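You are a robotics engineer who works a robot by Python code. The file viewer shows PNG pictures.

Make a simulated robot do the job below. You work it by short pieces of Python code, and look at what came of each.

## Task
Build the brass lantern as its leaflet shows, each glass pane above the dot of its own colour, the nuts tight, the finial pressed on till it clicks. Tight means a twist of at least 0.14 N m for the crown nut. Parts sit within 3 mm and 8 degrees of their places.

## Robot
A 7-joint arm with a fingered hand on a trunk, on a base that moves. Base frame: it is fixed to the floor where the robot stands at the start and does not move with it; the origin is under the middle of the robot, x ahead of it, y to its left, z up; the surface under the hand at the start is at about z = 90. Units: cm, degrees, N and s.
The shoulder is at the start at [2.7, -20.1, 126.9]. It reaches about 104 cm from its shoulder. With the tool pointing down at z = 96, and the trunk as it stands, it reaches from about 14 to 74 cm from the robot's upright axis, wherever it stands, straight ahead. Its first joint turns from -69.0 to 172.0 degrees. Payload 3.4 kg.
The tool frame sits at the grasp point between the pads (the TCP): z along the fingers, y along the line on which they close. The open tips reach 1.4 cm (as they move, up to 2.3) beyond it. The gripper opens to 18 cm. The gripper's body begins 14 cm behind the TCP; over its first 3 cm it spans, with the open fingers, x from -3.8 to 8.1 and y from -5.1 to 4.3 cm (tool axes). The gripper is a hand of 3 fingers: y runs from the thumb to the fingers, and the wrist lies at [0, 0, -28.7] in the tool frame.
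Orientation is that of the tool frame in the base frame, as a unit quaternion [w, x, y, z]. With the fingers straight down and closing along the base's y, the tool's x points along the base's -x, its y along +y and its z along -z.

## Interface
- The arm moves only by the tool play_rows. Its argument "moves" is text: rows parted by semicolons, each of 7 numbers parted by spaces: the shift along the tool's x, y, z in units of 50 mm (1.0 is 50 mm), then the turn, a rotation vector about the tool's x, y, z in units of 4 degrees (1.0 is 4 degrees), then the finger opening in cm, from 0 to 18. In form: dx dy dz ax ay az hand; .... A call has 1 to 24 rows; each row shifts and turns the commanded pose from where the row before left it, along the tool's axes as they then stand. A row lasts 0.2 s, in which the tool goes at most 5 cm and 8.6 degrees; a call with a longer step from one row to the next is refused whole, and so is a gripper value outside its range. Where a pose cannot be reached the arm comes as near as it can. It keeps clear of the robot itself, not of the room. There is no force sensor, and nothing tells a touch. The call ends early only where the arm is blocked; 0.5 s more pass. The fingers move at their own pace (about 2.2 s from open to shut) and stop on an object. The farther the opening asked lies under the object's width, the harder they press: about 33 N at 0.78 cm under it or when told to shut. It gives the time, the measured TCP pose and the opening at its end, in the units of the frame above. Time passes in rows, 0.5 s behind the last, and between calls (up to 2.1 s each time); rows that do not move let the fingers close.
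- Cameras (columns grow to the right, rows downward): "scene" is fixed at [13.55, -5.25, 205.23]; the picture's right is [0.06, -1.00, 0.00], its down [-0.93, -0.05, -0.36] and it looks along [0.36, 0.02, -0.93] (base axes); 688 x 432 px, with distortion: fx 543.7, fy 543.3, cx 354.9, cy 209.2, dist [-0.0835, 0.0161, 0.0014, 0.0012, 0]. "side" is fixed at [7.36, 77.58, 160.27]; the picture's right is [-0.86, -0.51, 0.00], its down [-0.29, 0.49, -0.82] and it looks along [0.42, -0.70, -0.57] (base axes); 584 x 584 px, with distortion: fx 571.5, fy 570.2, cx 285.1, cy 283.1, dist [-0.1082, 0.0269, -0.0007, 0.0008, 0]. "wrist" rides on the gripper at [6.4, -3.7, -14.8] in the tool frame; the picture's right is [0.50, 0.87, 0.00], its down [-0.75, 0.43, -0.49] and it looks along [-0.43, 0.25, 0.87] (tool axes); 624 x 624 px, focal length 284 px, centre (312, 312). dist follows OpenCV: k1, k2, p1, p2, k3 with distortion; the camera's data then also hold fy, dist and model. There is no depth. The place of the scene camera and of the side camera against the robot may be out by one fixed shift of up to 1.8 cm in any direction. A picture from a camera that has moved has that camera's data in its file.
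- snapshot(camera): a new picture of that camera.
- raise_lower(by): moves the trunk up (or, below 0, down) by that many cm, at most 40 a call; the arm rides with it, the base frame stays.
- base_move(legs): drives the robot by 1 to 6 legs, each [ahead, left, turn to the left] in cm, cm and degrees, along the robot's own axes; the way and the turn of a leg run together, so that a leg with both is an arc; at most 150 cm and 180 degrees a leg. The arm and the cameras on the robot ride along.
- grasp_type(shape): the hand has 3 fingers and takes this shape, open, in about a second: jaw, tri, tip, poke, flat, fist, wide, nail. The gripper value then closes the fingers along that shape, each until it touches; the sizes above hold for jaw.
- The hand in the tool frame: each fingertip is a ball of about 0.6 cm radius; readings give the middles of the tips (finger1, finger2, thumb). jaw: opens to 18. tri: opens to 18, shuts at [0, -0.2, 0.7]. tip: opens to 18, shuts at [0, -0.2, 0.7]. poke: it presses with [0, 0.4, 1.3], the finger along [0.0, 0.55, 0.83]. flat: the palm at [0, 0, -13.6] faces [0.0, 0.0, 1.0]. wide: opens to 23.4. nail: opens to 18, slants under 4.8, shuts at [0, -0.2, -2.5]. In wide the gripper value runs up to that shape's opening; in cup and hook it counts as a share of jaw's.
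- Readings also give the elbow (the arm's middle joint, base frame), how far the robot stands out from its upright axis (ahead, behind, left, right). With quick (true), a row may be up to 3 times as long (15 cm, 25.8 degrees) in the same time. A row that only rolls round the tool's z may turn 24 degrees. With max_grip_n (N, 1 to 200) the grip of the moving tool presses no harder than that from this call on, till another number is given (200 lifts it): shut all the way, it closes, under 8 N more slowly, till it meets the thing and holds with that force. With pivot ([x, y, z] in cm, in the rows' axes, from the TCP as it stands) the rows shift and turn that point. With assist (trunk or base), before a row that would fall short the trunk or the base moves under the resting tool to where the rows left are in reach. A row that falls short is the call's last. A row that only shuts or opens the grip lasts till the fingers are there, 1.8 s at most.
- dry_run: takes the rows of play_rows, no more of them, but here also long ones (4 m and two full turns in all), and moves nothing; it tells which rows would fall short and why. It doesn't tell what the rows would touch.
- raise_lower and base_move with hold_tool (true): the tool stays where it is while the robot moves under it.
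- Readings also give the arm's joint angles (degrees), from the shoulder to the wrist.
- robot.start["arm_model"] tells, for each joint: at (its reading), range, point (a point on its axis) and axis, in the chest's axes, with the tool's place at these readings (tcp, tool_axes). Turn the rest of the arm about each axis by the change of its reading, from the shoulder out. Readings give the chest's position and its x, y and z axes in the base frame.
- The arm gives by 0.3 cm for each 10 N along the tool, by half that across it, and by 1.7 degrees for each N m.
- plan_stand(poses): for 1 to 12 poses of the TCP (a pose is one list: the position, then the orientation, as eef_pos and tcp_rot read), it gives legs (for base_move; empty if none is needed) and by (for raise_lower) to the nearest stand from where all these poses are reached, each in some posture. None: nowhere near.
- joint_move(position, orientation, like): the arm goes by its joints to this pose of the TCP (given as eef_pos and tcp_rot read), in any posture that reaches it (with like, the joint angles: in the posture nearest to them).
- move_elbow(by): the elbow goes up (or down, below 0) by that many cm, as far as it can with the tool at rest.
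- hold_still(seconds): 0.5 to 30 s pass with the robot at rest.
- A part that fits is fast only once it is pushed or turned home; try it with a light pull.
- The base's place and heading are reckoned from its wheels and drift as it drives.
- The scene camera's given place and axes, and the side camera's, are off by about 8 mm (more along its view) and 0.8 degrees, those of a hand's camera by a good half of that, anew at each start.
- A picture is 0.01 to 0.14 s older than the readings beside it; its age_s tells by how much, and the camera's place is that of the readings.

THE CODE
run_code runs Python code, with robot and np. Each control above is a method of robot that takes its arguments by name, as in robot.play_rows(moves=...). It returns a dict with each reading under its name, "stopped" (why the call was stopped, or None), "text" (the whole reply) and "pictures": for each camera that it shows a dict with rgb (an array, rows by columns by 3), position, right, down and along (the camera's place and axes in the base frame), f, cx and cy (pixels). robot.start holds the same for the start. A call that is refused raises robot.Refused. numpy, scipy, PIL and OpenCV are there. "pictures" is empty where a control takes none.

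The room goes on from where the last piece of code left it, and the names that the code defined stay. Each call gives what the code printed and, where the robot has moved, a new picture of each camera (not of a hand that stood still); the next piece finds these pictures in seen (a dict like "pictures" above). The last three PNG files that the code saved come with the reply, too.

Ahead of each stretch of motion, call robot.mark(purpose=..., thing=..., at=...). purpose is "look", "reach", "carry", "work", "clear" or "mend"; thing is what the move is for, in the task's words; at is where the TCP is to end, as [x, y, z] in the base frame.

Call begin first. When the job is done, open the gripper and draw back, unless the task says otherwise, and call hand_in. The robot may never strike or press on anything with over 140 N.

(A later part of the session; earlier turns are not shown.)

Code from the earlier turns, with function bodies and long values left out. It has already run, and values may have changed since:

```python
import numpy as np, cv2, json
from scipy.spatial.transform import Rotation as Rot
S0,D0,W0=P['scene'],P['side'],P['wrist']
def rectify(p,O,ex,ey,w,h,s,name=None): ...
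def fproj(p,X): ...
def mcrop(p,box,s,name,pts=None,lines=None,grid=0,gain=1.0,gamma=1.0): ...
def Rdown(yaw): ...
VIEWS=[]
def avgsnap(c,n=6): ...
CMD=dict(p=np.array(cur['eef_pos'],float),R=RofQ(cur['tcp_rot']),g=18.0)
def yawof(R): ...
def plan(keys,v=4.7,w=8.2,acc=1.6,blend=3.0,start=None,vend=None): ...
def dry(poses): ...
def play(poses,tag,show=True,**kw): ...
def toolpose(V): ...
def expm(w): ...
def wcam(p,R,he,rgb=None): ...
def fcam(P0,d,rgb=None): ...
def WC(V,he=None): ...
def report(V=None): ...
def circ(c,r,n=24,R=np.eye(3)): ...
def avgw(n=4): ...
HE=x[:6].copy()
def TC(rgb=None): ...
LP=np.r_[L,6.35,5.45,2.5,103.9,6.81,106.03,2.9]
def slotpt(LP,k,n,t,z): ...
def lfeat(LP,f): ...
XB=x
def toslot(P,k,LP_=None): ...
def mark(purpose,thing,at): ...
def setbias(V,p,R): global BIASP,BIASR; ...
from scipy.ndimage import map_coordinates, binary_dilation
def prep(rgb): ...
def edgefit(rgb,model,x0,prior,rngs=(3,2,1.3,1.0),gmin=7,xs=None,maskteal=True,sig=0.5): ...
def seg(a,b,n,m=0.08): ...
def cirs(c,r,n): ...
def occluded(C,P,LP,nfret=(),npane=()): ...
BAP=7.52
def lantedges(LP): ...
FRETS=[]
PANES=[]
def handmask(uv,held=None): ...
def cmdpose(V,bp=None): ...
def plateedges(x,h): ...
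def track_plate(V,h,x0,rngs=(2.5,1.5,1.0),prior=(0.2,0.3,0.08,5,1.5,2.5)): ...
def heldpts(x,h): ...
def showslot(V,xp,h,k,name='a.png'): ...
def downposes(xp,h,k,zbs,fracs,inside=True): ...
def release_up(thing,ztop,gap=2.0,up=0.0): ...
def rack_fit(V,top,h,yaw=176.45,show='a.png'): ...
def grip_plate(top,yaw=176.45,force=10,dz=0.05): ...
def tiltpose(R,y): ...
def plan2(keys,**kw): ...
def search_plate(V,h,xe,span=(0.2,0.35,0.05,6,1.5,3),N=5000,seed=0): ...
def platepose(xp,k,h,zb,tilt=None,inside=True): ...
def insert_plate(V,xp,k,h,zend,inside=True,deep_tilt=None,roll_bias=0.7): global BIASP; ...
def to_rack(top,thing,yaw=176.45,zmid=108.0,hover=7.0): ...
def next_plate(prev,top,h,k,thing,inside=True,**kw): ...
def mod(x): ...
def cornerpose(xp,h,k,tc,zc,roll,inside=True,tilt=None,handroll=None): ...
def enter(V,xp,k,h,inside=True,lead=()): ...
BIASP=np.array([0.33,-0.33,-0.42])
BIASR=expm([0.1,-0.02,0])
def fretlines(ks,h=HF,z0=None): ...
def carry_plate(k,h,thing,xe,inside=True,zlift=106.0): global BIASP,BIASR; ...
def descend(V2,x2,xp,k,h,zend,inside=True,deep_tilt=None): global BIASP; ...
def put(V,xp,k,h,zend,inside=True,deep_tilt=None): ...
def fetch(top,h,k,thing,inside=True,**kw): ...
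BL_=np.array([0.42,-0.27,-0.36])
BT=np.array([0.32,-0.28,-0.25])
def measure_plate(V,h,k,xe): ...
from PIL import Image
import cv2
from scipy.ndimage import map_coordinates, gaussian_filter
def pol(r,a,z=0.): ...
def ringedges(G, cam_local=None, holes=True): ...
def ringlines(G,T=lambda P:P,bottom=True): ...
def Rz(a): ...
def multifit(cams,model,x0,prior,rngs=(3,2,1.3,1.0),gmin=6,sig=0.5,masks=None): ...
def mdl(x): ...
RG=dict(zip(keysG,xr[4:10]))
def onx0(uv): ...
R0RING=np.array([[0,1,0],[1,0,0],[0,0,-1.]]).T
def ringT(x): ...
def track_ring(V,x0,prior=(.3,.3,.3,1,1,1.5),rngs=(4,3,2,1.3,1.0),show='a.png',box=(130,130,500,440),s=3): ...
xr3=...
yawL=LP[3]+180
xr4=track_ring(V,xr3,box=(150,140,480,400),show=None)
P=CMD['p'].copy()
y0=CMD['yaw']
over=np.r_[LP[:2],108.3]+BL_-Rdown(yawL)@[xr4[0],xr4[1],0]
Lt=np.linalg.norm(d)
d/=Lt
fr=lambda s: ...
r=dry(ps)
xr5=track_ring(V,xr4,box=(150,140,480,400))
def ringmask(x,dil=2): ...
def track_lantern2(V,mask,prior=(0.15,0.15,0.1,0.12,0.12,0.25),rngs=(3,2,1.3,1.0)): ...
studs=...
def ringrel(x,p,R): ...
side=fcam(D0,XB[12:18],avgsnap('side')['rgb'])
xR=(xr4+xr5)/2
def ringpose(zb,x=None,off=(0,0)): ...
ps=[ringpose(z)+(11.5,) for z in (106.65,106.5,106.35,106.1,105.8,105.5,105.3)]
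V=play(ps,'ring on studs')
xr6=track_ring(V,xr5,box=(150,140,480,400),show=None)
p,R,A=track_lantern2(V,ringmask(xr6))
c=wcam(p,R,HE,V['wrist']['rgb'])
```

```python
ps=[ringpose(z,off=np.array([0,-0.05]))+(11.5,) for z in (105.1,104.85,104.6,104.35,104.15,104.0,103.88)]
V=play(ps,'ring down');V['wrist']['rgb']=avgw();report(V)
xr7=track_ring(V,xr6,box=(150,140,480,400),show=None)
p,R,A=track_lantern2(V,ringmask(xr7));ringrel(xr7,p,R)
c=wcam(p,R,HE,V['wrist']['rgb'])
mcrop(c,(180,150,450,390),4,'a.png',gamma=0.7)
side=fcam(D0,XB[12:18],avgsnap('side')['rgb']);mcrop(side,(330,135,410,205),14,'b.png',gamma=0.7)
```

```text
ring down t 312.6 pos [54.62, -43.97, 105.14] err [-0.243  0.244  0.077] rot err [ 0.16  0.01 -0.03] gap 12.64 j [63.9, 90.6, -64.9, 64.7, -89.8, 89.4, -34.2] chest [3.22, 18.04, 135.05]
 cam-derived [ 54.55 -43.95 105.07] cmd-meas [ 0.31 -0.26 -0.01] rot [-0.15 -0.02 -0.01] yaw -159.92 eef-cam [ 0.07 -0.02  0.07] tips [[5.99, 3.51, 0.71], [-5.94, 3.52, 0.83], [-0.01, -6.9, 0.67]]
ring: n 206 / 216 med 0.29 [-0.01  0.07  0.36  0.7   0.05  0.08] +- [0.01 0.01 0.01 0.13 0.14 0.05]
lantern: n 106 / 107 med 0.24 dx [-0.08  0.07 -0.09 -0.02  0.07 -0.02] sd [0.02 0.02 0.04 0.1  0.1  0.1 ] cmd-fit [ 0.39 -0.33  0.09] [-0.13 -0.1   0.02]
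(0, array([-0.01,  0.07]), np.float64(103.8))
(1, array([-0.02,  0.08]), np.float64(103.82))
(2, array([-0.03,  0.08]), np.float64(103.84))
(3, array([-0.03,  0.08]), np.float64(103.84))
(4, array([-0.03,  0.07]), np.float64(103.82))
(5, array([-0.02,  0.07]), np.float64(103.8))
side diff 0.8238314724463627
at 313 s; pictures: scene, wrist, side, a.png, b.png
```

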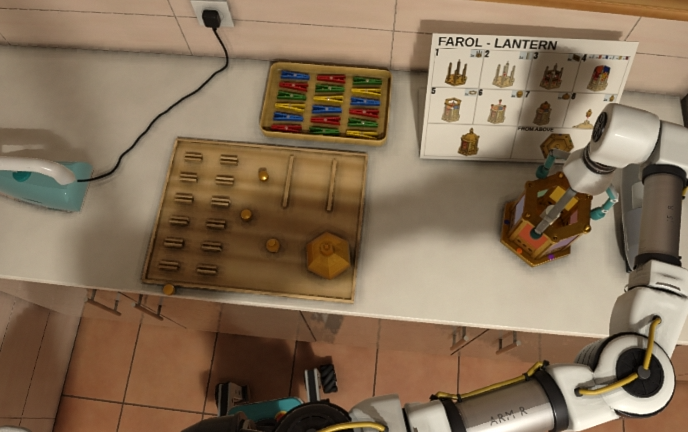

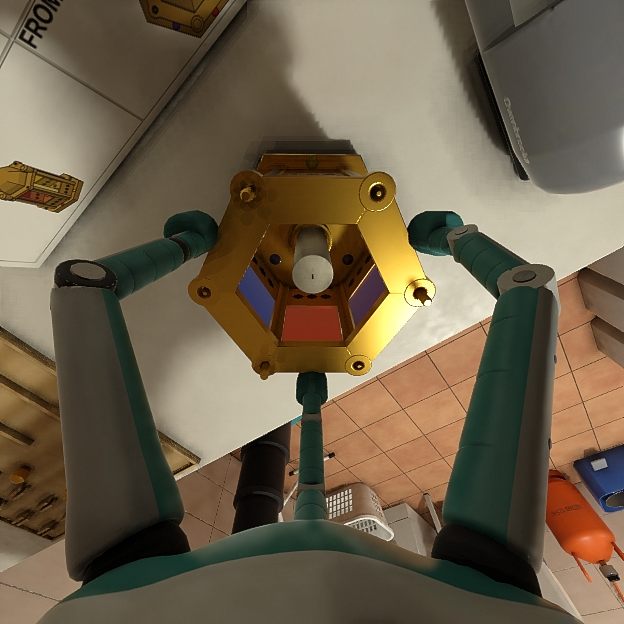

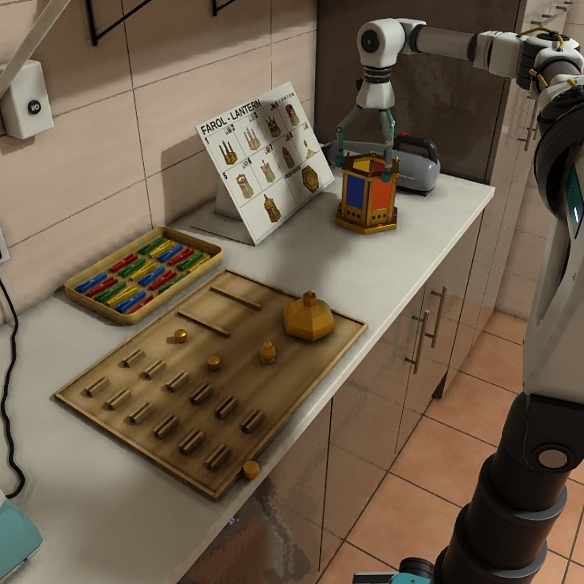

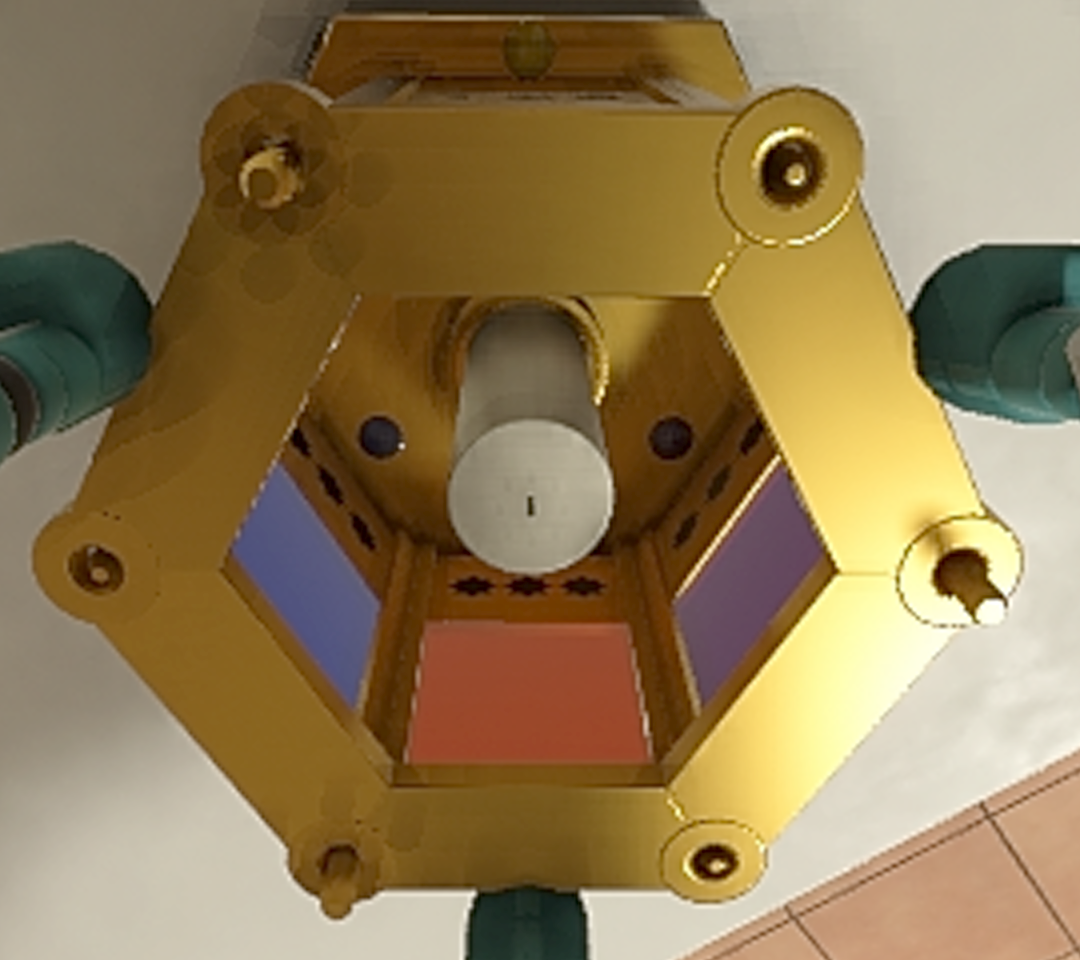

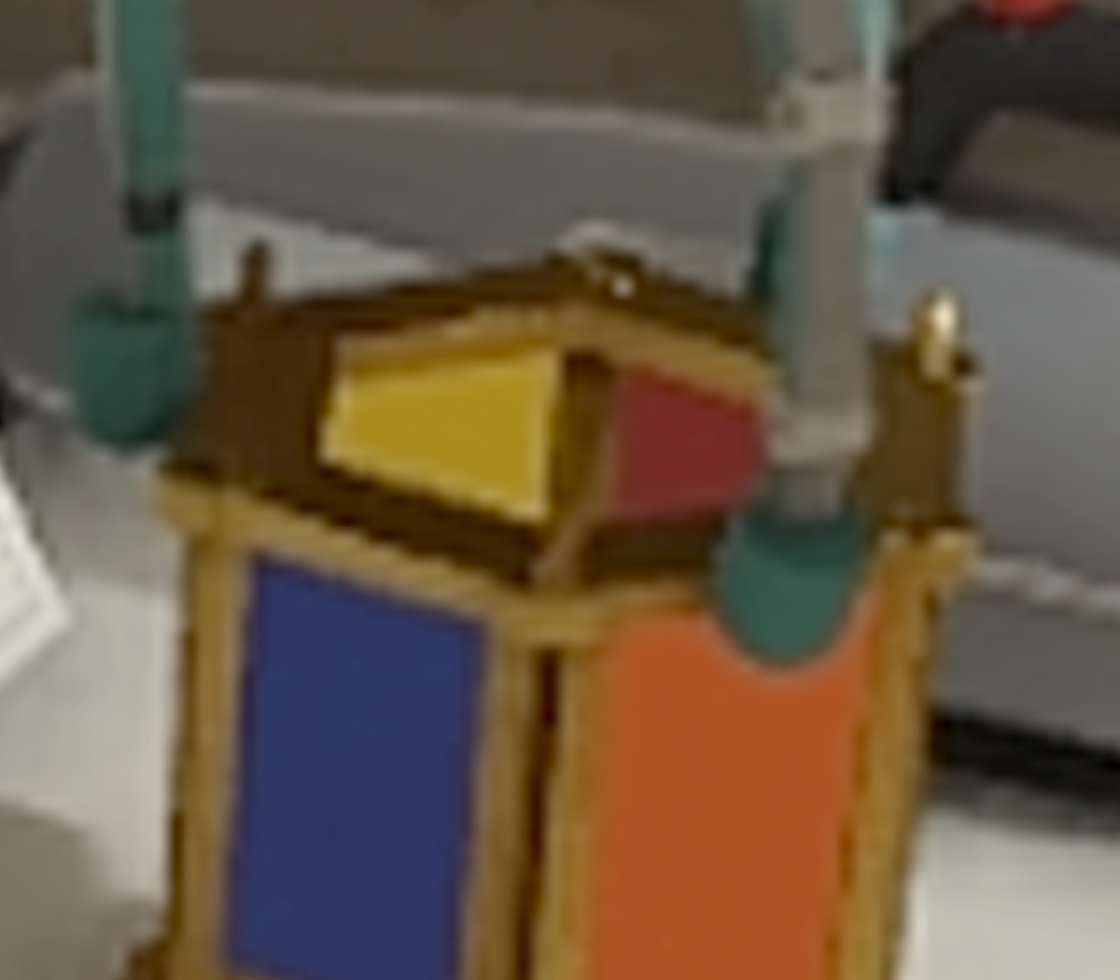

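```python
Vring2=V
nA=np.array([65,18,91.5]);nB=np.array([55.2,20.7,91.5]);nC=np.array([37.7,35.9,91.])
def best_views(P,maxd=32,n=12):
    out=[]
    for i,Vv in enumerate(VIEWS):
        c=WC(Vv);d=np.linalg.norm(c['position']-P)
        if (P-c['position'])@c['along']<3: continue
        uv=fproj(c,P[None])[0]
        if d<maxd and 15<uv[0]<610 and 15<uv[1]<500 and not handmask(uv[None])[0]:
            v=(c['position']-P)/d;out.append((i,round(d,1),round(np.degrees(np.arccos(v[2]))),round(np.degrees(np.arctan2(v[1],v[0]))),uv.round()))
    return out
def sheet(P,lst,name,half=2.2,S=300,cols=4,lines=None,gamma=0.7):
    ims=[]
    for c,lab in lst:
        # virtual camera looking straight at P, world z up
        C=np.array(c['position']);a=P-C;d=np.linalg.norm(a);a/=d
        r=np.cross(a,[0,0,1.]);r/=np.linalg.norm(r);dn=np.cross(a,r)
        im=rectify(c,P-r*half-dn*half,r,dn,2*half,2*half,S/(2*half)+1e-6)[:S,:S]
        im=np.clip(255*(im/255.)**gamma,0,255).astype(np.uint8).copy()
        if lines is not None:
            for L in lines:
                L=np.array(L);Q=C+(L-C)*(d/((L-C)@a))[:,None]-P
                q=np.c_[(Q@r+half),(Q@dn+half)]*S/(2*half)
                cv2.polylines(im,[np.round(q*16).astype(np.int32)],False,(0,255,0),1,cv2.LINE_AA,shift=4)
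        cv2.putText(im,str(lab),(4,16),0,0.5,(255,255,0),1);ims.append(im)
    while len(ims)%cols: ims.append(np.zeros_like(ims[0]))
    Image.fromarray(np.vstack([np.hstack(ims[i:i+cols]) for i in range(0,len(ims),cols)])).save(name)
for nm,P in (('A',nA),('B',nB),('C',nC)):
    b=best_views(P,34);print(nm,[(o[:4]) for o in b])
    b=sorted(b,key=lambda o:-o[2])
    sel=[b[int(i)] for i in np.unique(np.linspace(0,len(b)-1,11).round())]
    sheet(P,[(WC(VIEWS[o[0]]),o[:4]) for o in sel]+[(side,'side')],{'A':'a','B':'b','C':'c'}[nm]+'.png')
```

```text
A [(9, np.float64(29.0), 25, 55), (10, np.float64(22.3), 33, 55), (17, np.float64(27.9), 22, 80), (53, np.float64(31.0), 13, 12), (54, np.float64(24.0), 16, 14), (59, np.float64(30.2), 4, 50), (60, np.float64(23.0), 6, 51), (65, np.float64(30.2), 8, 151), (66, np.float64(23.4), 11, 152), (71, np.float64(31.4), 17, 166), (72, np.float64(24.8), 22, 165), (77, np.float64(33.1), 26, 169), (89, np.float64(26.4), 30, -62), (90, np.float64(21.6), 37, -63), (91, np.float64(21.6), 37, -63), (92, np.float64(23.6), 33, -63)]
B [(9, np.float64(32.1), 35, 24), (17, np.float64(29.4), 28, 32), (18, np.float64(23.5), 36, 33), (23, np.float64(27.9), 21, 50), (24, np.float64(21.5), 28, 49), (32, np.float64(27.1), 17, 80), (34, np.float64(31.8), 15, 81), (41, np.float64(32.0), 17, 115), (54, np.float64(28.3), 35, -4), (59, np.float64(32.2), 21, -5), (60, np.float64(25.5), 26, -5), (65, np.float64(30.6), 12, -6), (66, np.float64(23.7), 15, -6), (71, np.float64(30.1), 2, -25), (72, np.float64(23.0), 2, -19), (77, np.float64(30.1), 8, -179), (78, np.float64(23.2), 11, -179), (83, np.float64(31.4), 18, 178), (84, np.float64(24.9), 23, 179)]
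C [(2, np.float64(24.4), 23, 33), (3, np.float64(24.7), 22, 32), (24, np.float64(31.9), 52, -17), (33, np.float64(28.0), 46, -21), (48, np.float64(32.9), 19, -38), (72, np.float64(33.6), 46, -40), (78, np.float64(30.8), 41, -49)]
at 313 s; pictures: a.png, b.png, c.png
```

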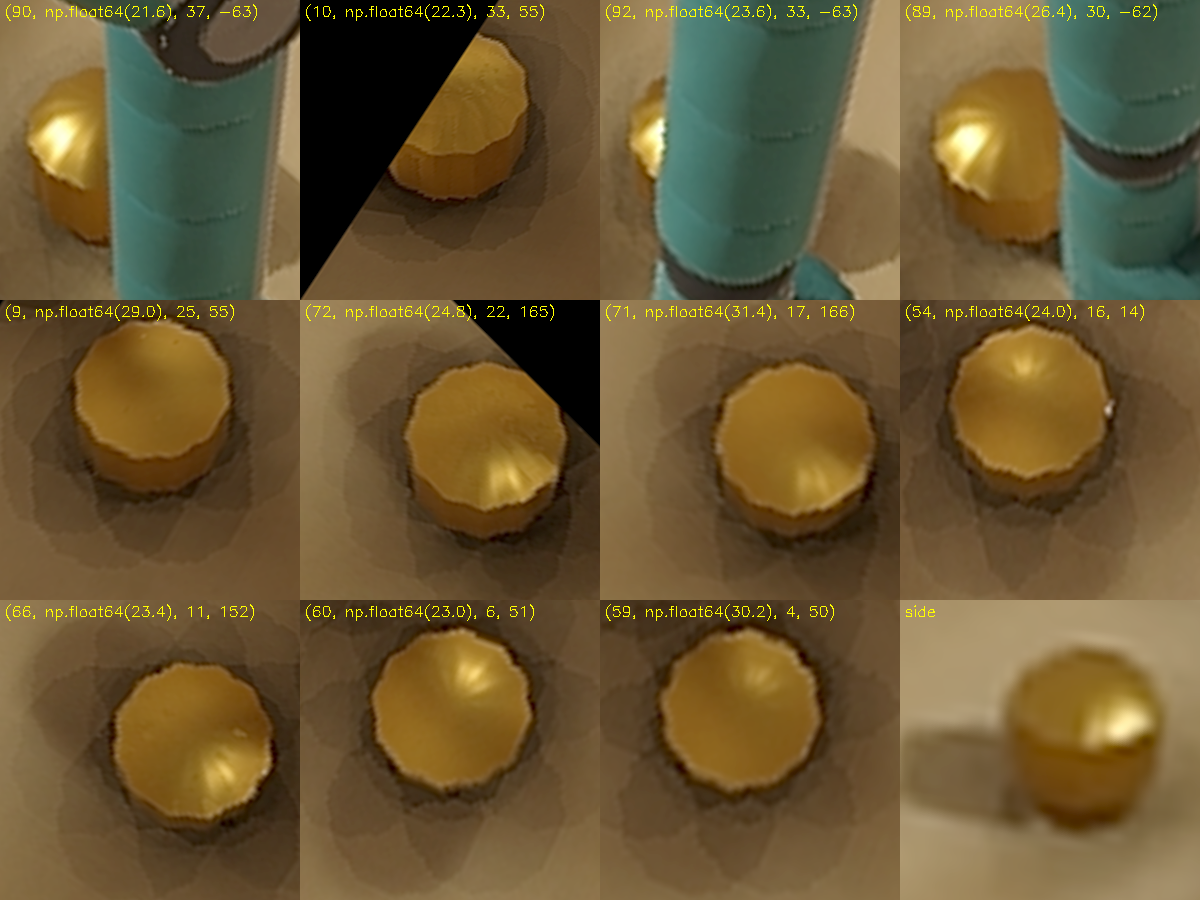

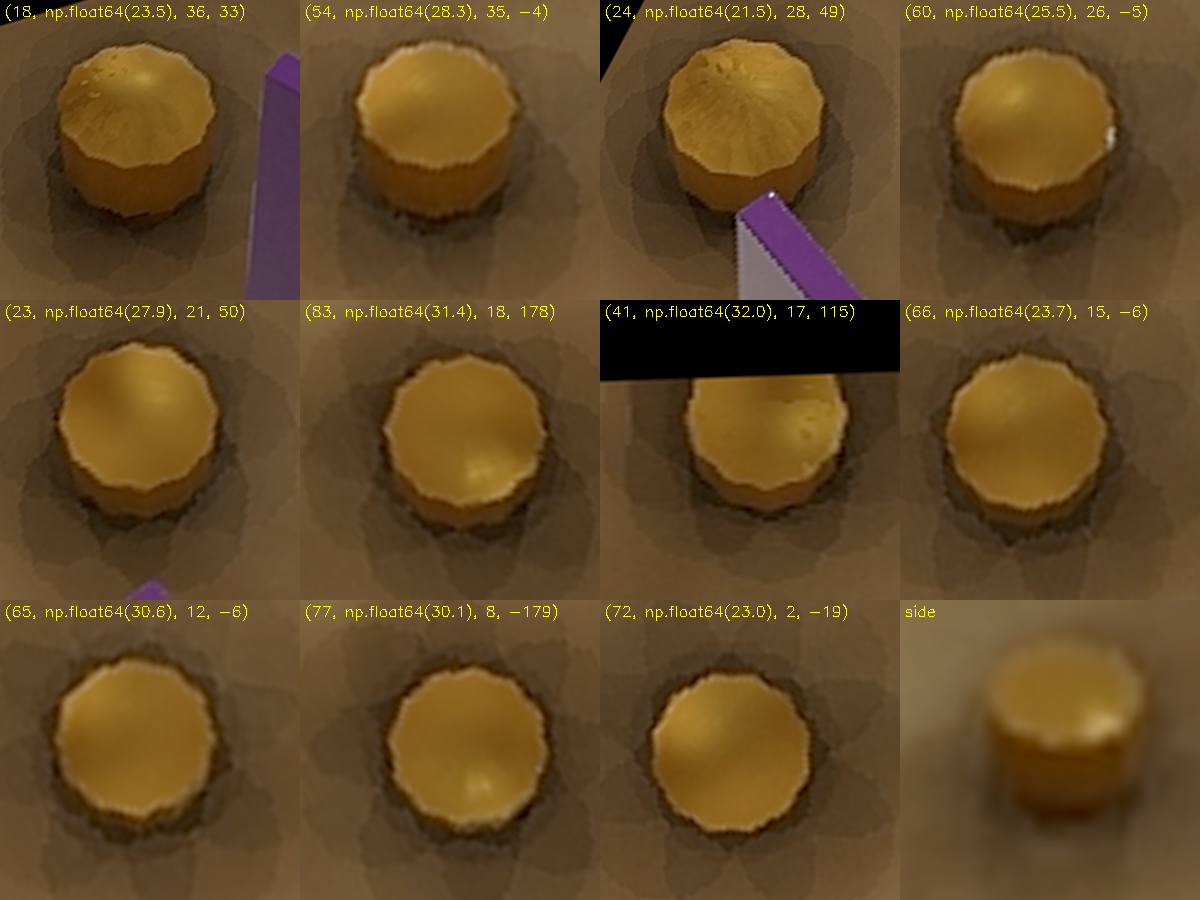

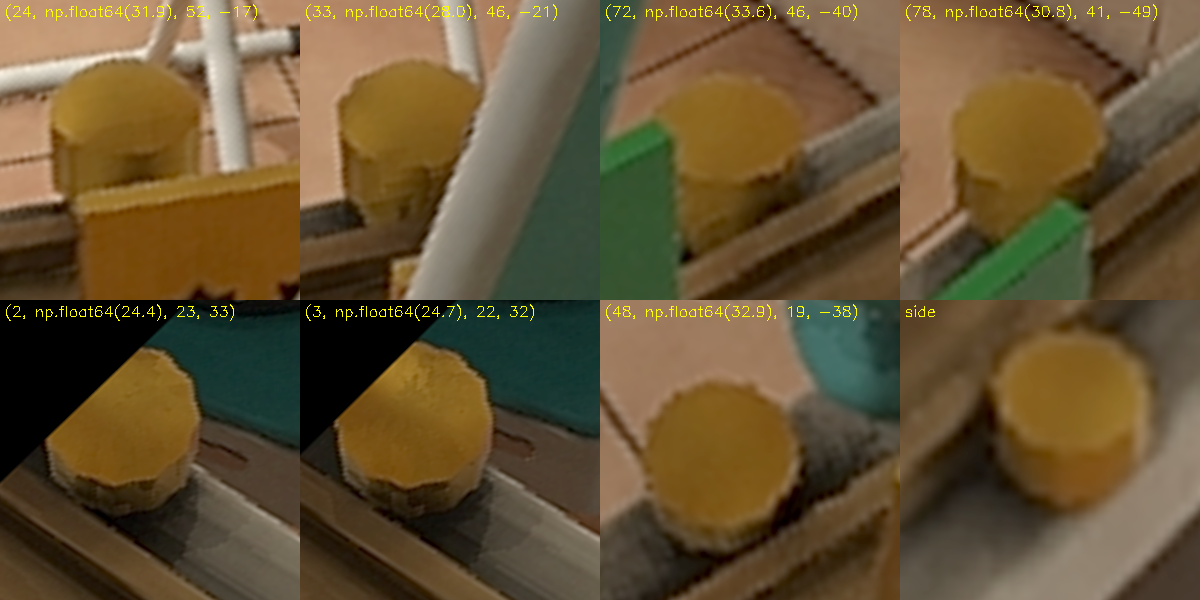

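```python
def nutedges(c,r,zt,zb,C,up=np.array([0,0,1.]),top_full=True):
    # c: xy centre, C camera position (same frame, z up)
    az=np.arctan2(C[1]-c[1],C[0]-c[0]);el=np.arctan2(np.hypot(C[0]-c[0],C[1]-c[1]),C[2]-zt)
    f=lambda t,z:np.c_[c[0]+r*np.cos(t),c[1]+r*np.sin(t),z+0*t]
    t=az+np.radians(np.arange(0,360,10.) if el<0.75 else np.arange(-100,101,10.));S=[(f(t,zt),f(t+0.02,zt))]
    if el>0.25:
        t=az+np.radians(np.arange(-80,81,10.) if el<0.55 else np.r_[-80:-39:10.,40:81:10.]);S.append((f(t,zb),f(t+0.02,zb)))
    if el>0.4:
        for s in(-1,1):
            t=np.array([az+s*np.pi/2*0.97]);S.append(seg(f(t,zt)[0],f(t,zb)[0],4,0.2))
    return np.vstack([s[0] for s in S]),np.vstack([s[1] for s in S])
NV={'A':[9,72,71,54,66,60,59,53,65,77,89],'B':[18,54,24,60,23,83,66,65,77,72,78,84,89,17],'C':[24,33,78,2,3,48,72]}
NUT={}
for nm,P in (('A',[65.1,18.0,92.3]),('B',[55.2,20.6,92.3]),('C',[37.7,35.9,91.8])):
    cs=[WC(VIEWS[i]) for i in NV[nm]];n=len(cs)
    def mdl(x):
        out=[]
        for i,c in enumerate(cs):
            o=x[5+3*i:8+3*i]
            A,B=nutedges(np.array(P[:2]),1,P[2],P[2]-1.3,c['position'])
            def T(Q):
                Q=Q.copy();Q[:,:2]=(Q[:,:2]-P[:2])*x[3]+x[:2];Q[:,2]=x[2]+(Q[:,2]-P[2])/1.3*x[4];return Q+o
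            out.append((fproj(c,T(A)),fproj(c,T(B))))
        return out
    x,sd,info=multifit([c['rgb'] for c in cs],mdl,np.r_[P,1.12,1.3,np.zeros(3*n)],np.r_[1,1,1,.2,.3,[0.1]*(3*n)],rngs=(4,3,2,1.3,1))
    print(nm,x[:5].round(2),sd[:5].round(2),info);NUT[nm]=x[:5]
    sheet(np.r_[x[:2],x[2]-0.7],[(dict(c,position=c['position']-x[5+3*i:8+3*i]),NV[nm][i]) for i,c in enumerate(cs)][:11]+[(side,'side')],nm.lower()+'.png',lines=[circ(np.r_[x[:2],z],x[3]) for z in(x[2],x[2]-x[4])])
```

```text
A [64.87 17.69 92.23  1.12  1.17] [0.03 0.03 0.1  0.01 0.03] [(35, 61, 0.34), (34, 61, 0.55), (36, 53, 0.4), (36, 53, 0.46), (20, 36, 0.28), (23, 36, 0.41), (36, 36, 0.15), (36, 36, 0.16), (36, 36, 0.19), (42, 61, 0.18), (18, 61, 0.35)]
B [55.15 20.44 92.48  1.1   1.18] [0.03 0.03 0.07 0.   0.02] [(53, 54, 0.34), (51, 54, 0.17), (59, 61, 0.31), (61, 61, 0.23), (52, 53, 0.27), (52, 53, 0.19), (51, 53, 0.18), (36, 36, 0.12), (36, 36, 0.2), (36, 36, 0.21), (36, 36, 0.22), (60, 61, 0.29), (37, 39, 0.17), (61, 61, 0.21)]
C [37.65 35.6  91.69  1.11  1.23] [0.07 0.04 0.09 0.01 0.03] [(33, 39, 0.13), (30, 39, 0.21), (49, 54, 0.18), (31, 61, 0.42), (20, 53, 0.46), (50, 53, 0.18), (28, 39, 0.4)]
at 313 s; pictures: a.png, b.png, c.png
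```

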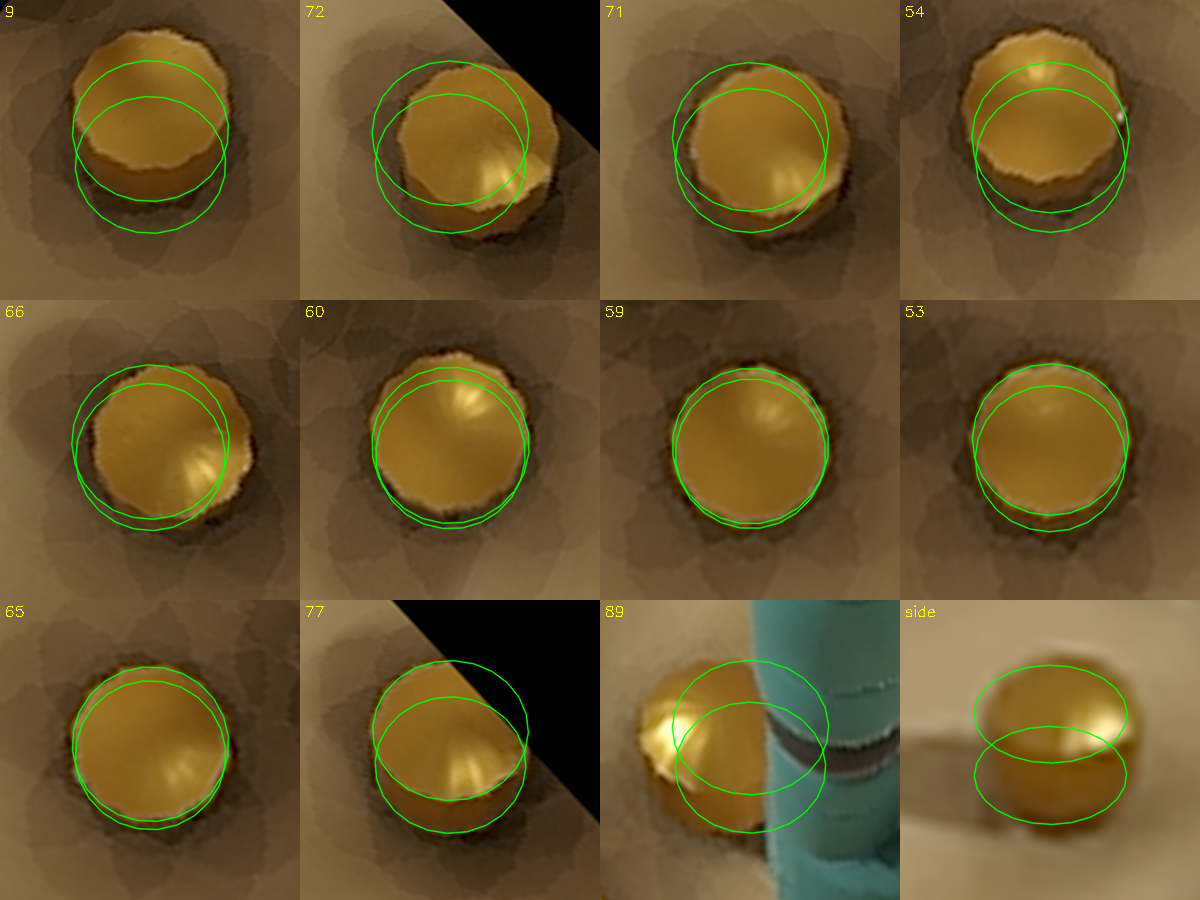

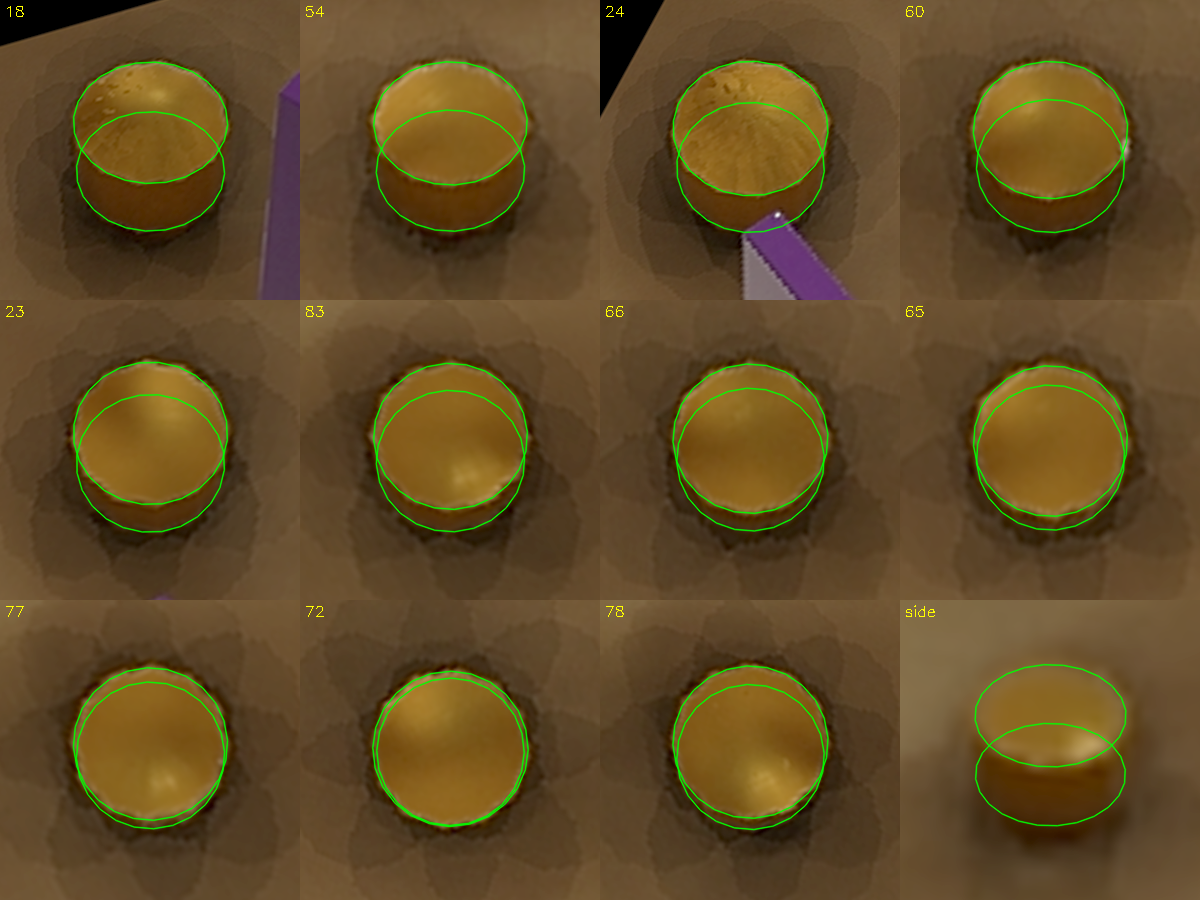

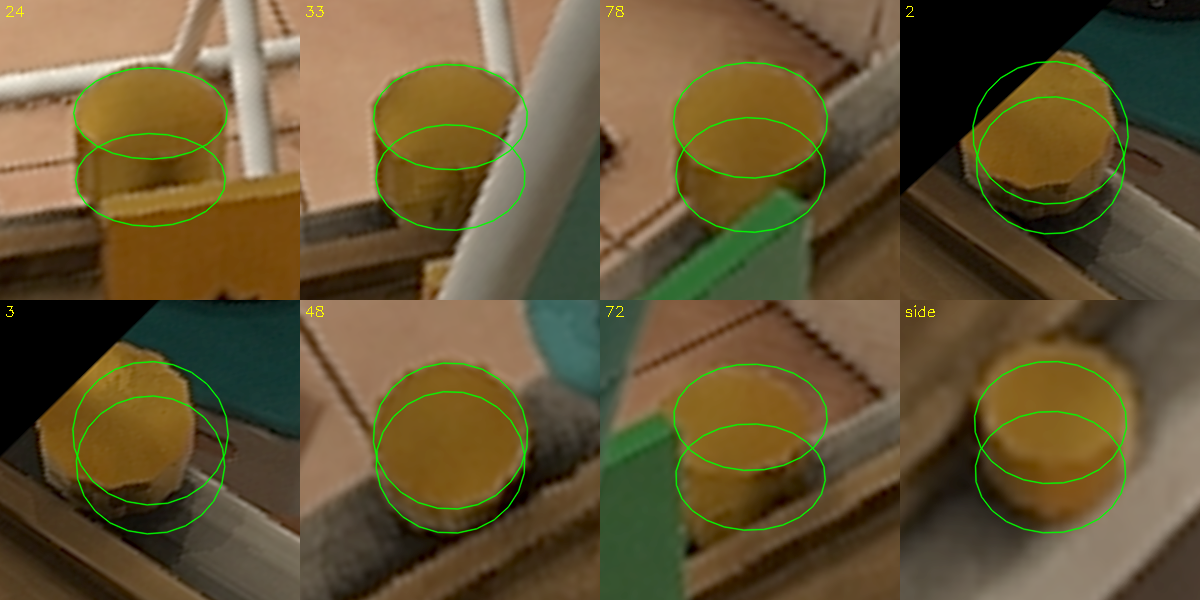

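```python
def star(t,ph,r1,r2):
    u=np.abs((np.degrees(t)-ph+15)%30-15)/15;return r1+(r2-r1)*u
def nutedges2(G,ph,Cl,collar=False,step=5.,ph0=None):
    # nut frame: origin centre of the upper rim, z up; Cl camera in that frame
    az=np.degrees(np.arctan2(Cl[1],Cl[0]));el=np.arctan2(np.hypot(Cl[0],Cl[1]),Cl[2])
    ph0=ph if ph0 is None else ph0
    a=np.arange(step/2,360,step);rel=(a+ph0-az+180)%360-180
    def f(a,z):
        t=np.radians(a+ph);r=star(t,ph,G['r1'],G['r2']);return np.c_[r*np.cos(t),r*np.sin(t),z+0*t]
    k=np.ones(len(a),bool) if el<0.62 else np.abs(rel)<125
    S=[(f(a[k],0),f(a[k]+0.5,0))]
    if el>0.25:
        k=(np.abs(rel)<75)&((np.abs(rel)>40)|(el<0.55));S.append((f(a[k],-G['h']),f(a[k]+0.5,-G['h'])))
    return np.vstack([s[0] for s in S]),np.vstack([s[1] for s in S])
def ribphase(c,P,r=1.1):
    # phase from the outline of the upper rim, seen from near the top
    t=np.radians(np.arange(0,360,2.));rr=np.linspace(r-0.25,r+0.25,26)
    Q=np.array([[P+np.array([q*np.cos(a),q*np.sin(a),0]) for q in rr] for a in t]).reshape(-1,3);uv=fproj(c,Q)
    im=np.asarray(c['rgb']).astype(float)[...,0];v=map_coordinates(im,[uv[:,1],uv[:,0]],order=3).reshape(len(t),-1)
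    g=-np.gradient(v,axis=1);g=np.clip(g,0,None)**3;e=(g*rr).sum(1)/(g.sum(1)+1e-9)
    z=(e*np.exp(12j*t)).mean()*2;return np.degrees(np.angle(z))/12%30,abs(z)
NG=dict(r1=1.15,r2=1.06,h=1.2)
init={'A':[64.7,17.55,92.48],'B':[55.15,20.44,92.48],'C':[37.65,35.55,91.85]}
NV={'A':[59,53,65,60,66,54,71,9,72,77],'B':[72,66,78,77,65,83,84,60,23,24,18,54,17],'C':[48,24,33,78,3,2]}
for nm in 'BAC':
    P=np.array(init[nm]);cs=[WC(VIEWS[i]) for i in NV[nm]];n=len(cs)
    # rough per-view shifts first
    offs=[]
    for c in cs:
        A,B=nutedges(P[:2],1.1,P[2],P[2]-1.2,c['position']);im,_=prep(c['rgb']);best=None
        for dx in np.arange(-.4,.41,.05):
            for dy in np.arange(-.4,.41,.05):
                uv=fproj(c,A+[dx,dy,0]);u2=fproj(c,B+[dx,dy,0]);t=u2-uv;t/=np.linalg.norm(t,axis=1)[:,None];nr=np.c_[-t[:,1],t[:,0]]*0.8
                s=np.minimum(np.abs(map_coordinates(im[...,0],(uv+nr).T[::-1],order=1)-map_coordinates(im[...,0],(uv-nr).T[::-1],order=1)),40).mean()
                if best is None or s>best[0]: best=(s,dx,dy)
        offs.append([best[1],best[2],0])
    offs=np.array(offs);phs=[ribphase(c,P+o) for c,o in zip(cs[:4],offs)]
    ph=np.degrees(np.angle(sum(a*np.exp(12j*np.radians(p_)) for p_,a in phs)))/12%30
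    print(nm,np.round(phs,2).tolist(),offs[:,:2].round(2).tolist())
    def mdl(x):
        G=dict(r1=x[4],r2=x[5],h=x[6]);out=[]
        for i,c in enumerate(cs):
            o=x[:3]+x[7+3*i:10+3*i];A,B=nutedges2(G,x[3],c['position']-P,ph0=ph);out.append((fproj(c,A+o),fproj(c,B+o)))
        return out
    m=offs.mean(0)
    x,sd,info=multifit([c['rgb'] for c in cs],mdl,np.r_[P+m,ph,NG['r1'],NG['r2'],NG['h'],(offs-m).ravel()],np.r_[1,1,.1,5,[.1,.1,.1] if nm=='B' else [.002]*3,[0.1]*(3*n)],rngs=(1.5,1.3,1))
    print(nm,x[:7].round(3),info,x[7:].reshape(-1,3).mean(0).round(2));NUT[nm]=x[:4].copy()
    if nm=='B': NG=dict(r1=x[4],r2=x[5],h=x[6])
    t=np.radians(x[3]+np.arange(25)*15.);r=star(t,x[3],NG['r1'],NG['r2'])
    sheet(x[:3]-[0,0,.7],[(dict(c,position=c['position']-x[7+3*i:10+3*i]),NV[nm][i]) for i,c in enumerate(cs)][:12],nm.lower()+'.png',lines=[x[:3]+np.c_[r*np.cos(t),r*np.sin(t),0*t+z] for z in(0,-NG['h'])],half=1.8)
```

```text
B [[26.16, 0.02], [25.77, 0.02], [26.44, 0.02], [25.4, 0.02]] [[0.05, -0.0], [-0.0, -0.1], [-0.1, -0.0], [-0.05, -0.0], [0.05, 0.05], [0.05, 0.05], [0.1, -0.15], [-0.0, 0.05], [0.1, 0.05], [-0.0, 0.05], [0.1, 0.05], [-0.1, 0.05], [-0.0, -0.1]]
B [55.151 20.436 92.466 25.917  1.136  1.076  1.18 ] [(72, 72, 0.04), (98, 102, 0.08), (72, 72, 0.08), (72, 72, 0.1), (72, 72, 0.12), (100, 102, 0.09), (102, 102, 0.08), (101, 102, 0.09), (101, 102, 0.1), (96, 102, 0.09), (64, 64, 0.09), (64, 64, 0.07), (102, 102, 0.08)] [-0. -0. -0.]
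A [[12.81, 0.02], [13.41, 0.02], [13.29, 0.02], [12.71, 0.02]] [[0.1, -0.05], [0.15, -0.1], [0.05, 0.05], [-0.0, 0.05], [-0.0, -0.05], [-0.05, 0.05], [-0.0, -0.15], [-0.0, 0.05], [-0.0, -0.0], [-0.05, 0.05]]
A [64.717 17.549 92.51  12.978  1.135  1.076  1.18 ] [(72, 72, 0.1), (72, 72, 0.06), (72, 72, 0.08), (72, 72, 0.11), (72, 72, 0.11), (102, 102, 0.09), (100, 102, 0.11), (102, 102, 0.08), (88, 102, 0.12), (76, 102, 0.1)] [-0.  0.  0.]
C [[9.12, 0.01], [5.74, 0.01], [28.78, 0.03], [28.88, 0.01]] [[-0.0, -0.2], [0.05, -0.05], [-0.05, -0.2], [0.05, -0.1], [0.15, -0.2], [0.1, -0.15]]
C [37.727 35.407 91.886 -1.137  1.136  1.076  1.18 ] [(97, 102, 0.13), (56, 64, 0.14), (57, 64, 0.2), (60, 64, 0.12), (66, 102, 0.11), (60, 102, 0.09)] [0.   0.   0.01]
at 313 s; pictures: b.png, a.png, c.png
```

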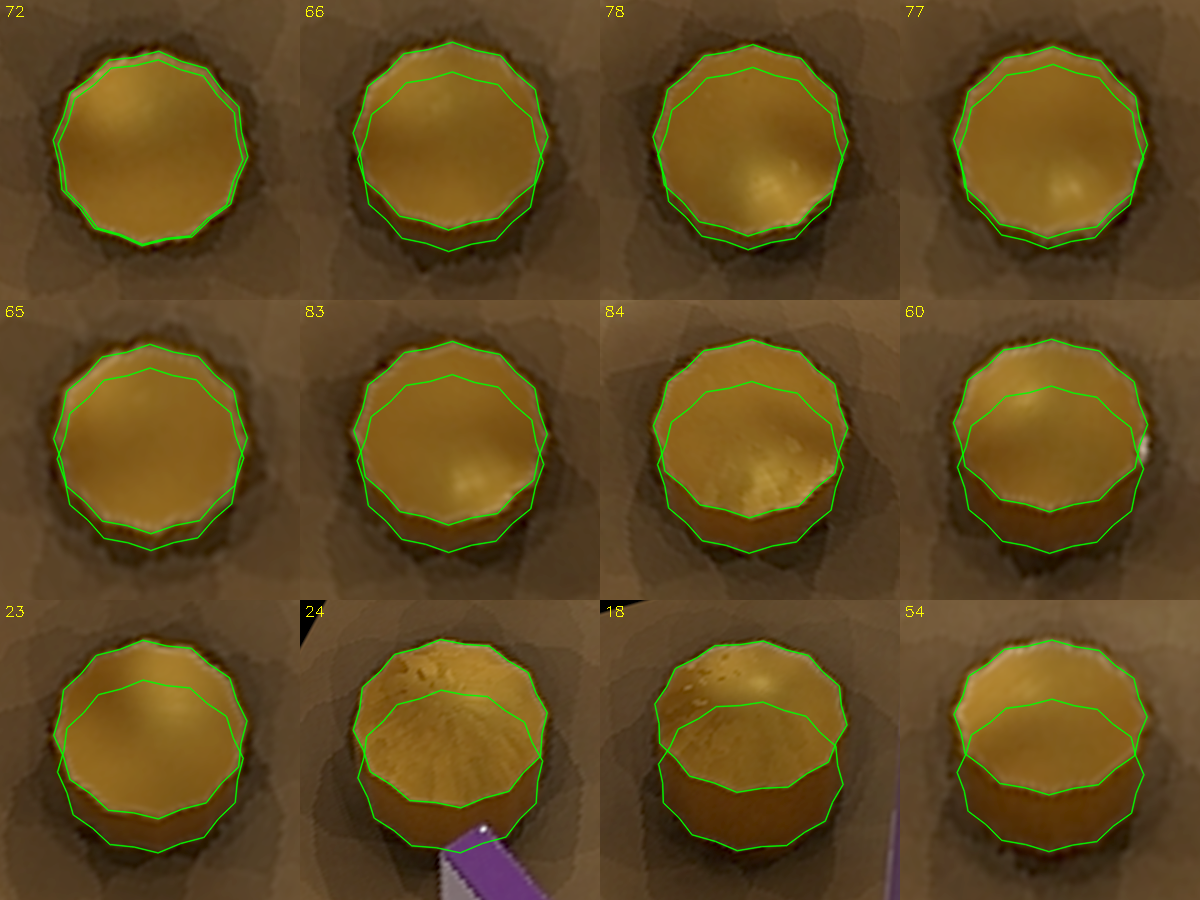

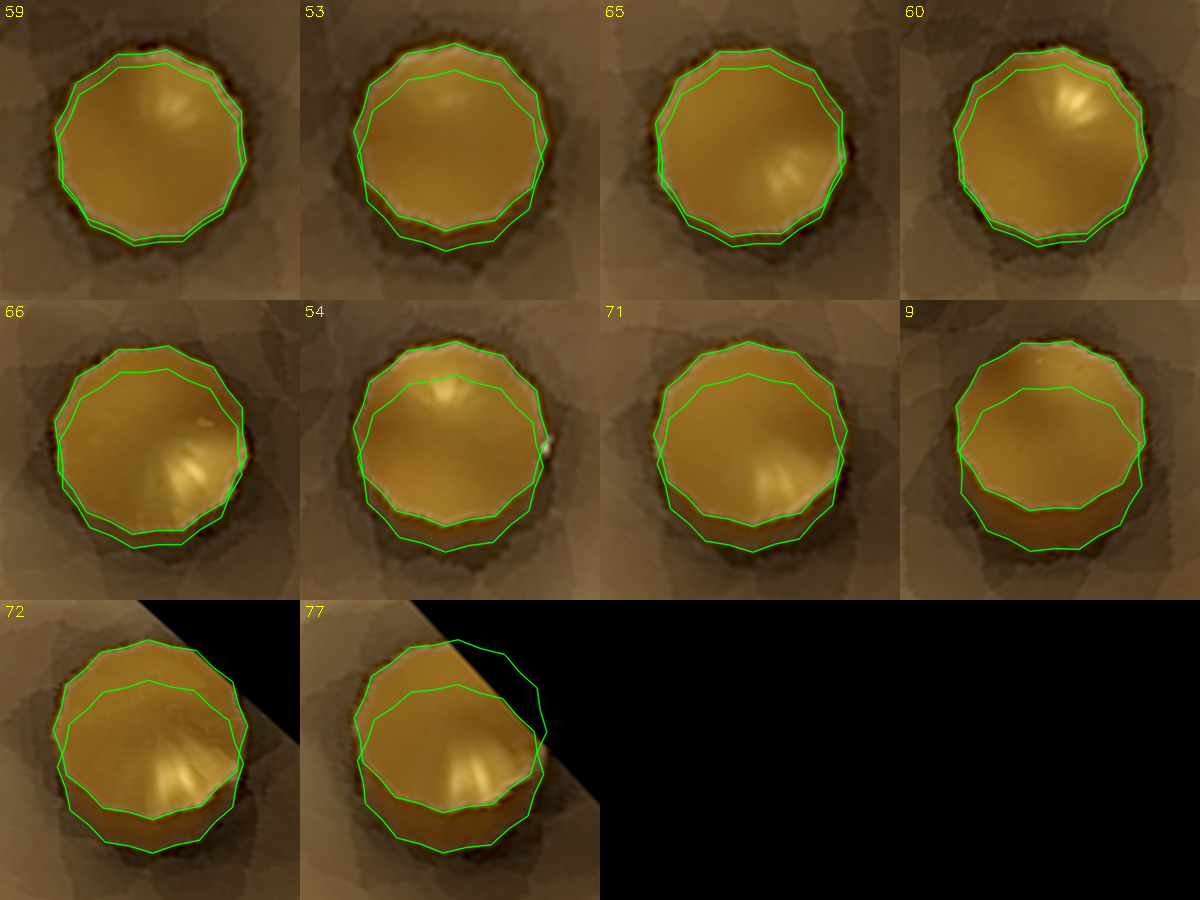

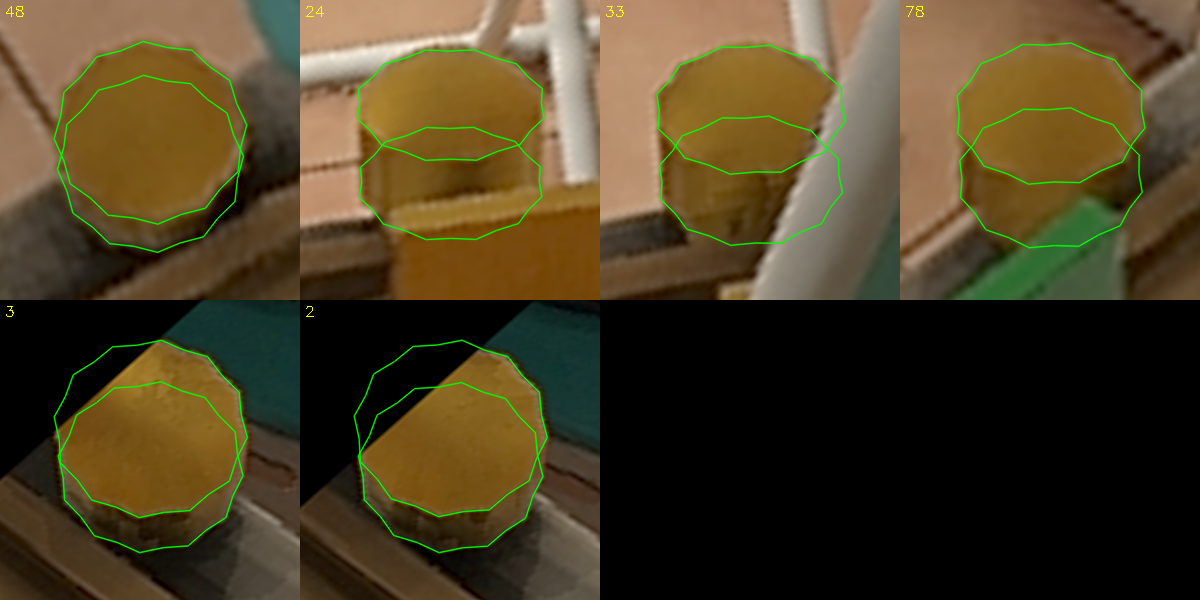

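```python
def nutT(x):
    R=expm([x[3],x[4],0])@R0RING;return (lambda P:np.atleast_2d(P)@R.T+x[:3]),R
def nutlines(x,collar=True):
    T,_=nutT(x);t=np.radians(x[5]+np.arange(25)*15.);r=star(t,x[5],NG['r1'],NG['r2'])
    return [T(np.c_[r*np.cos(t),r*np.sin(t),0*t+z]) for z in(0,-NG['h'])]
def track_nut(V,x0,prior=(.3,.3,.15,1,1,8),search=0.4,show='a.png',phs=None,quiet=False):
    c=TC(V['wrist']['rgb']);x0=np.array(x0,float);im,teal=prep(c['rgb']);teal=binary_dilation(teal,iterations=2)
    T,R=nutT(x0);Cl=R.T@(c['position']-x0[:3]);xs=x0.copy()
    def model(x,ph0): 
        A,B=nutedges2(NG,x[5],Cl,ph0=ph0);T,_=nutT(x);return fproj(c,T(A)),fproj(c,T(B))
    if search:
        best=None
        for dx in np.arange(-search,search+.01,.04):
            for dy in np.arange(-search,search+.01,.04):
                x=x0+[dx,dy,0,0,0,0];uv,u2=model(x,x0[5]);t=u2-uv;t/=np.linalg.norm(t,axis=1)[:,None];nr=np.c_[-t[:,1],t[:,0]]*0.8
                ij=uv.round().astype(int);ok=~teal[ij[:,1],ij[:,0]]
                s=(np.minimum(np.abs(map_coordinates(im[...,0],(uv+nr).T[::-1],order=1)-map_coordinates(im[...,0],(uv-nr).T[::-1],order=1)),30)*ok).mean()
                if best is None or s>best[0]: best=(s,x)
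        xs=best[1]
    out=[]
    for dph in ((0,) if phs is None else phs):
        xa=xs.copy();xa[5]+=dph;xb=x0.copy();xb[5]+=dph
        x,inf=edgefit(c['rgb'],lambda x:model(x,xa[5]),xb,np.array(prior),rngs=(1.6,1.3,1.0),xs=xa,sig=0.3)
        out.append((np.mean(np.log1p((inf['e']/0.25)**2)),x,inf))
    out.sort(key=lambda o:o[0]);_,x,inf=out[0]
    if not quiet: print('nut: n',inf['n'],'/',inf['of'],'med %.2f'%inf['med'],x.round(2),'+-',inf['sd'].round(2))
    if show:
        uv=fproj(c,x[:3][None])[0];box=(uv[0]-45,uv[1]-50,uv[0]+45,uv[1]+40)
        Image.fromarray(np.hstack([mcrop(c,box,7,None,gamma=0.7),mcrop(c,box,7,None,lines=nutlines(x),gamma=0.7)])).save(show)
    return x
NUTZ=0.08   # upper rim of the nut at this tool z, tips at mid-knurl
def to_nut(nm,yaw,hover=4.0,g0=None,first=None):
    N=NUT[nm];g=N[:3]+[0,0,NUTZ];mark('reach','nut',g)
    P=CMD['p'];y0=CMD['yaw'];pre=g+BT+[0,0,hover];P1=P if first is None else first
    d=pre[:2]-P[:2];Lt=np.linalg.norm(d);d/=Lt;fr=lambda s:y0+(yaw-y0)*s
    ks=[] if first is None else [(first,y0,None,CMD['g'],3.0)]
    ks+=[(np.r_[P[:2]+d*14,111.5],fr(14/Lt),None,(CMD['g']+3.8)/2),(np.r_[pre[:2]-d*9,103.5],fr((Lt-9)/Lt),None,3.8),(pre+[0,0,1.5],yaw,None,3.8),(pre,yaw,None,3.8)]
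    ps=plan2(ks,blend=2.2,v=4.7,w=8.4,acc=1.8)
    r=dry(ps);assert 'every row is in reach' in r['text']
    V=play(ps,'pre nut '+nm);V['wrist']['rgb']=avgw();report(V)
    p,R=toolpose(V);x0=np.r_[R.T@(N[:3]-p),0,0,(N[3]-yawof(R))%30]
    x=track_nut(V,x0);print('nut world',(p+R@x[:3]).round(2))
    return V,x
mark('clear','ring',[LP[0],LP[1],110.5])
P0=CMD['p'].copy();Rc=CMD['R']
V=play([(P0+[0,0,0.03],Rc,13.6),(P0+[0,0,0.06],Rc,14.8),(P0+[0,0,0.1],Rc,15)]+plan([(P0+[0,0,5.2],Rc,15,3.0)],start=dict(CMD,p=P0+[0,0,0.1],g=15)),'clear ring')
V['wrist']['rgb']=avgw();Vring3=V
p,R=toolpose(V);x0=np.r_[R.T@(np.r_[LP[:2],104.7]-p),0,0,0]
xr8=track_ring(V,x0,box=(200,140,430,380),s=4,show='b.png')
p,R,A=track_lantern2(V,ringmask(xr8));ringrel(xr8,p,R)
V,xn=to_nut('A',238.)
```

```text
clear ring t 315.4 pos [54.6, -43.86, 110.35] err [-0.263  0.354  0.087] rot err [ 0.07  0.08 -0.13] gap 14.91 j [67.8, 90.1, -59.6, 64.3, -94.0, 97.7, -34.6] chest [3.22, 18.07, 135.05]
ring: n 205 / 216 med 0.27 [0.03 0.07 5.65 0.75 0.51 0.15] +- [0.01 0.01 0.02 0.2  0.21 0.07]
lantern: n 103 / 105 med 0.26 dx [ 0.    0.06 -0.21  0.   -0.02  0.03] sd [0.04 0.03 0.05 0.1  0.11 0.1 ] cmd-fit [ 0.39 -0.32 -0.01] [-0.18 -0.16 -0.07]
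(0, array([-0.08,  0.01]), np.float64(103.83))
(1, array([-0.09,  0.02]), np.float64(103.8))
(2, array([-0.09,  0.02]), np.float64(103.79))
(3, array([-0.1 ,  0.01]), np.float64(103.82))
(4, array([-0.09,  0.  ]), np.float64(103.85))
(5, array([-0.09,  0.  ]), np.float64(103.85))
17 rows; dry: every row is in reach
fingertips at the last pose, as now bent (base frame): [[68.6, 10.3, 95.7], [56.7, 17.8, 95.7], [69.1, 24.4, 95.6]]
pre nut A t 319.2 pos [64.76, 17.52, 96.4] err [-0.277  0.251  0.06 ] rot err [-0.22  0.06  0.06] gap 3.86 j [71.9, 32.8, -73.4, 74.0, -106.8, 91.9, -7.7] chest [3.34, 18.47, 135.14]
 cam-derived [64.72 17.48 96.5 ] cmd-meas [ 0.32 -0.21 -0.16] rot [ 0.07 -0.19 -0.01] yaw -121.98 eef-cam [ 0.04  0.04 -0.1 ] tips [[2.21, 1.34, 0.75], [-2.16, 1.29, 0.7], [0.03, -2.56, 0.73]]
nut: n 98 / 102 med 0.10 [-0.06  0.03  4.08  0.07  0.09 14.99] +- [0.02 0.01 0.06 0.47 0.51 0.81]
nut world [64.64 17.48 92.43]
at 319 s; pictures: scene, wrist, side, b.png, a.png
```

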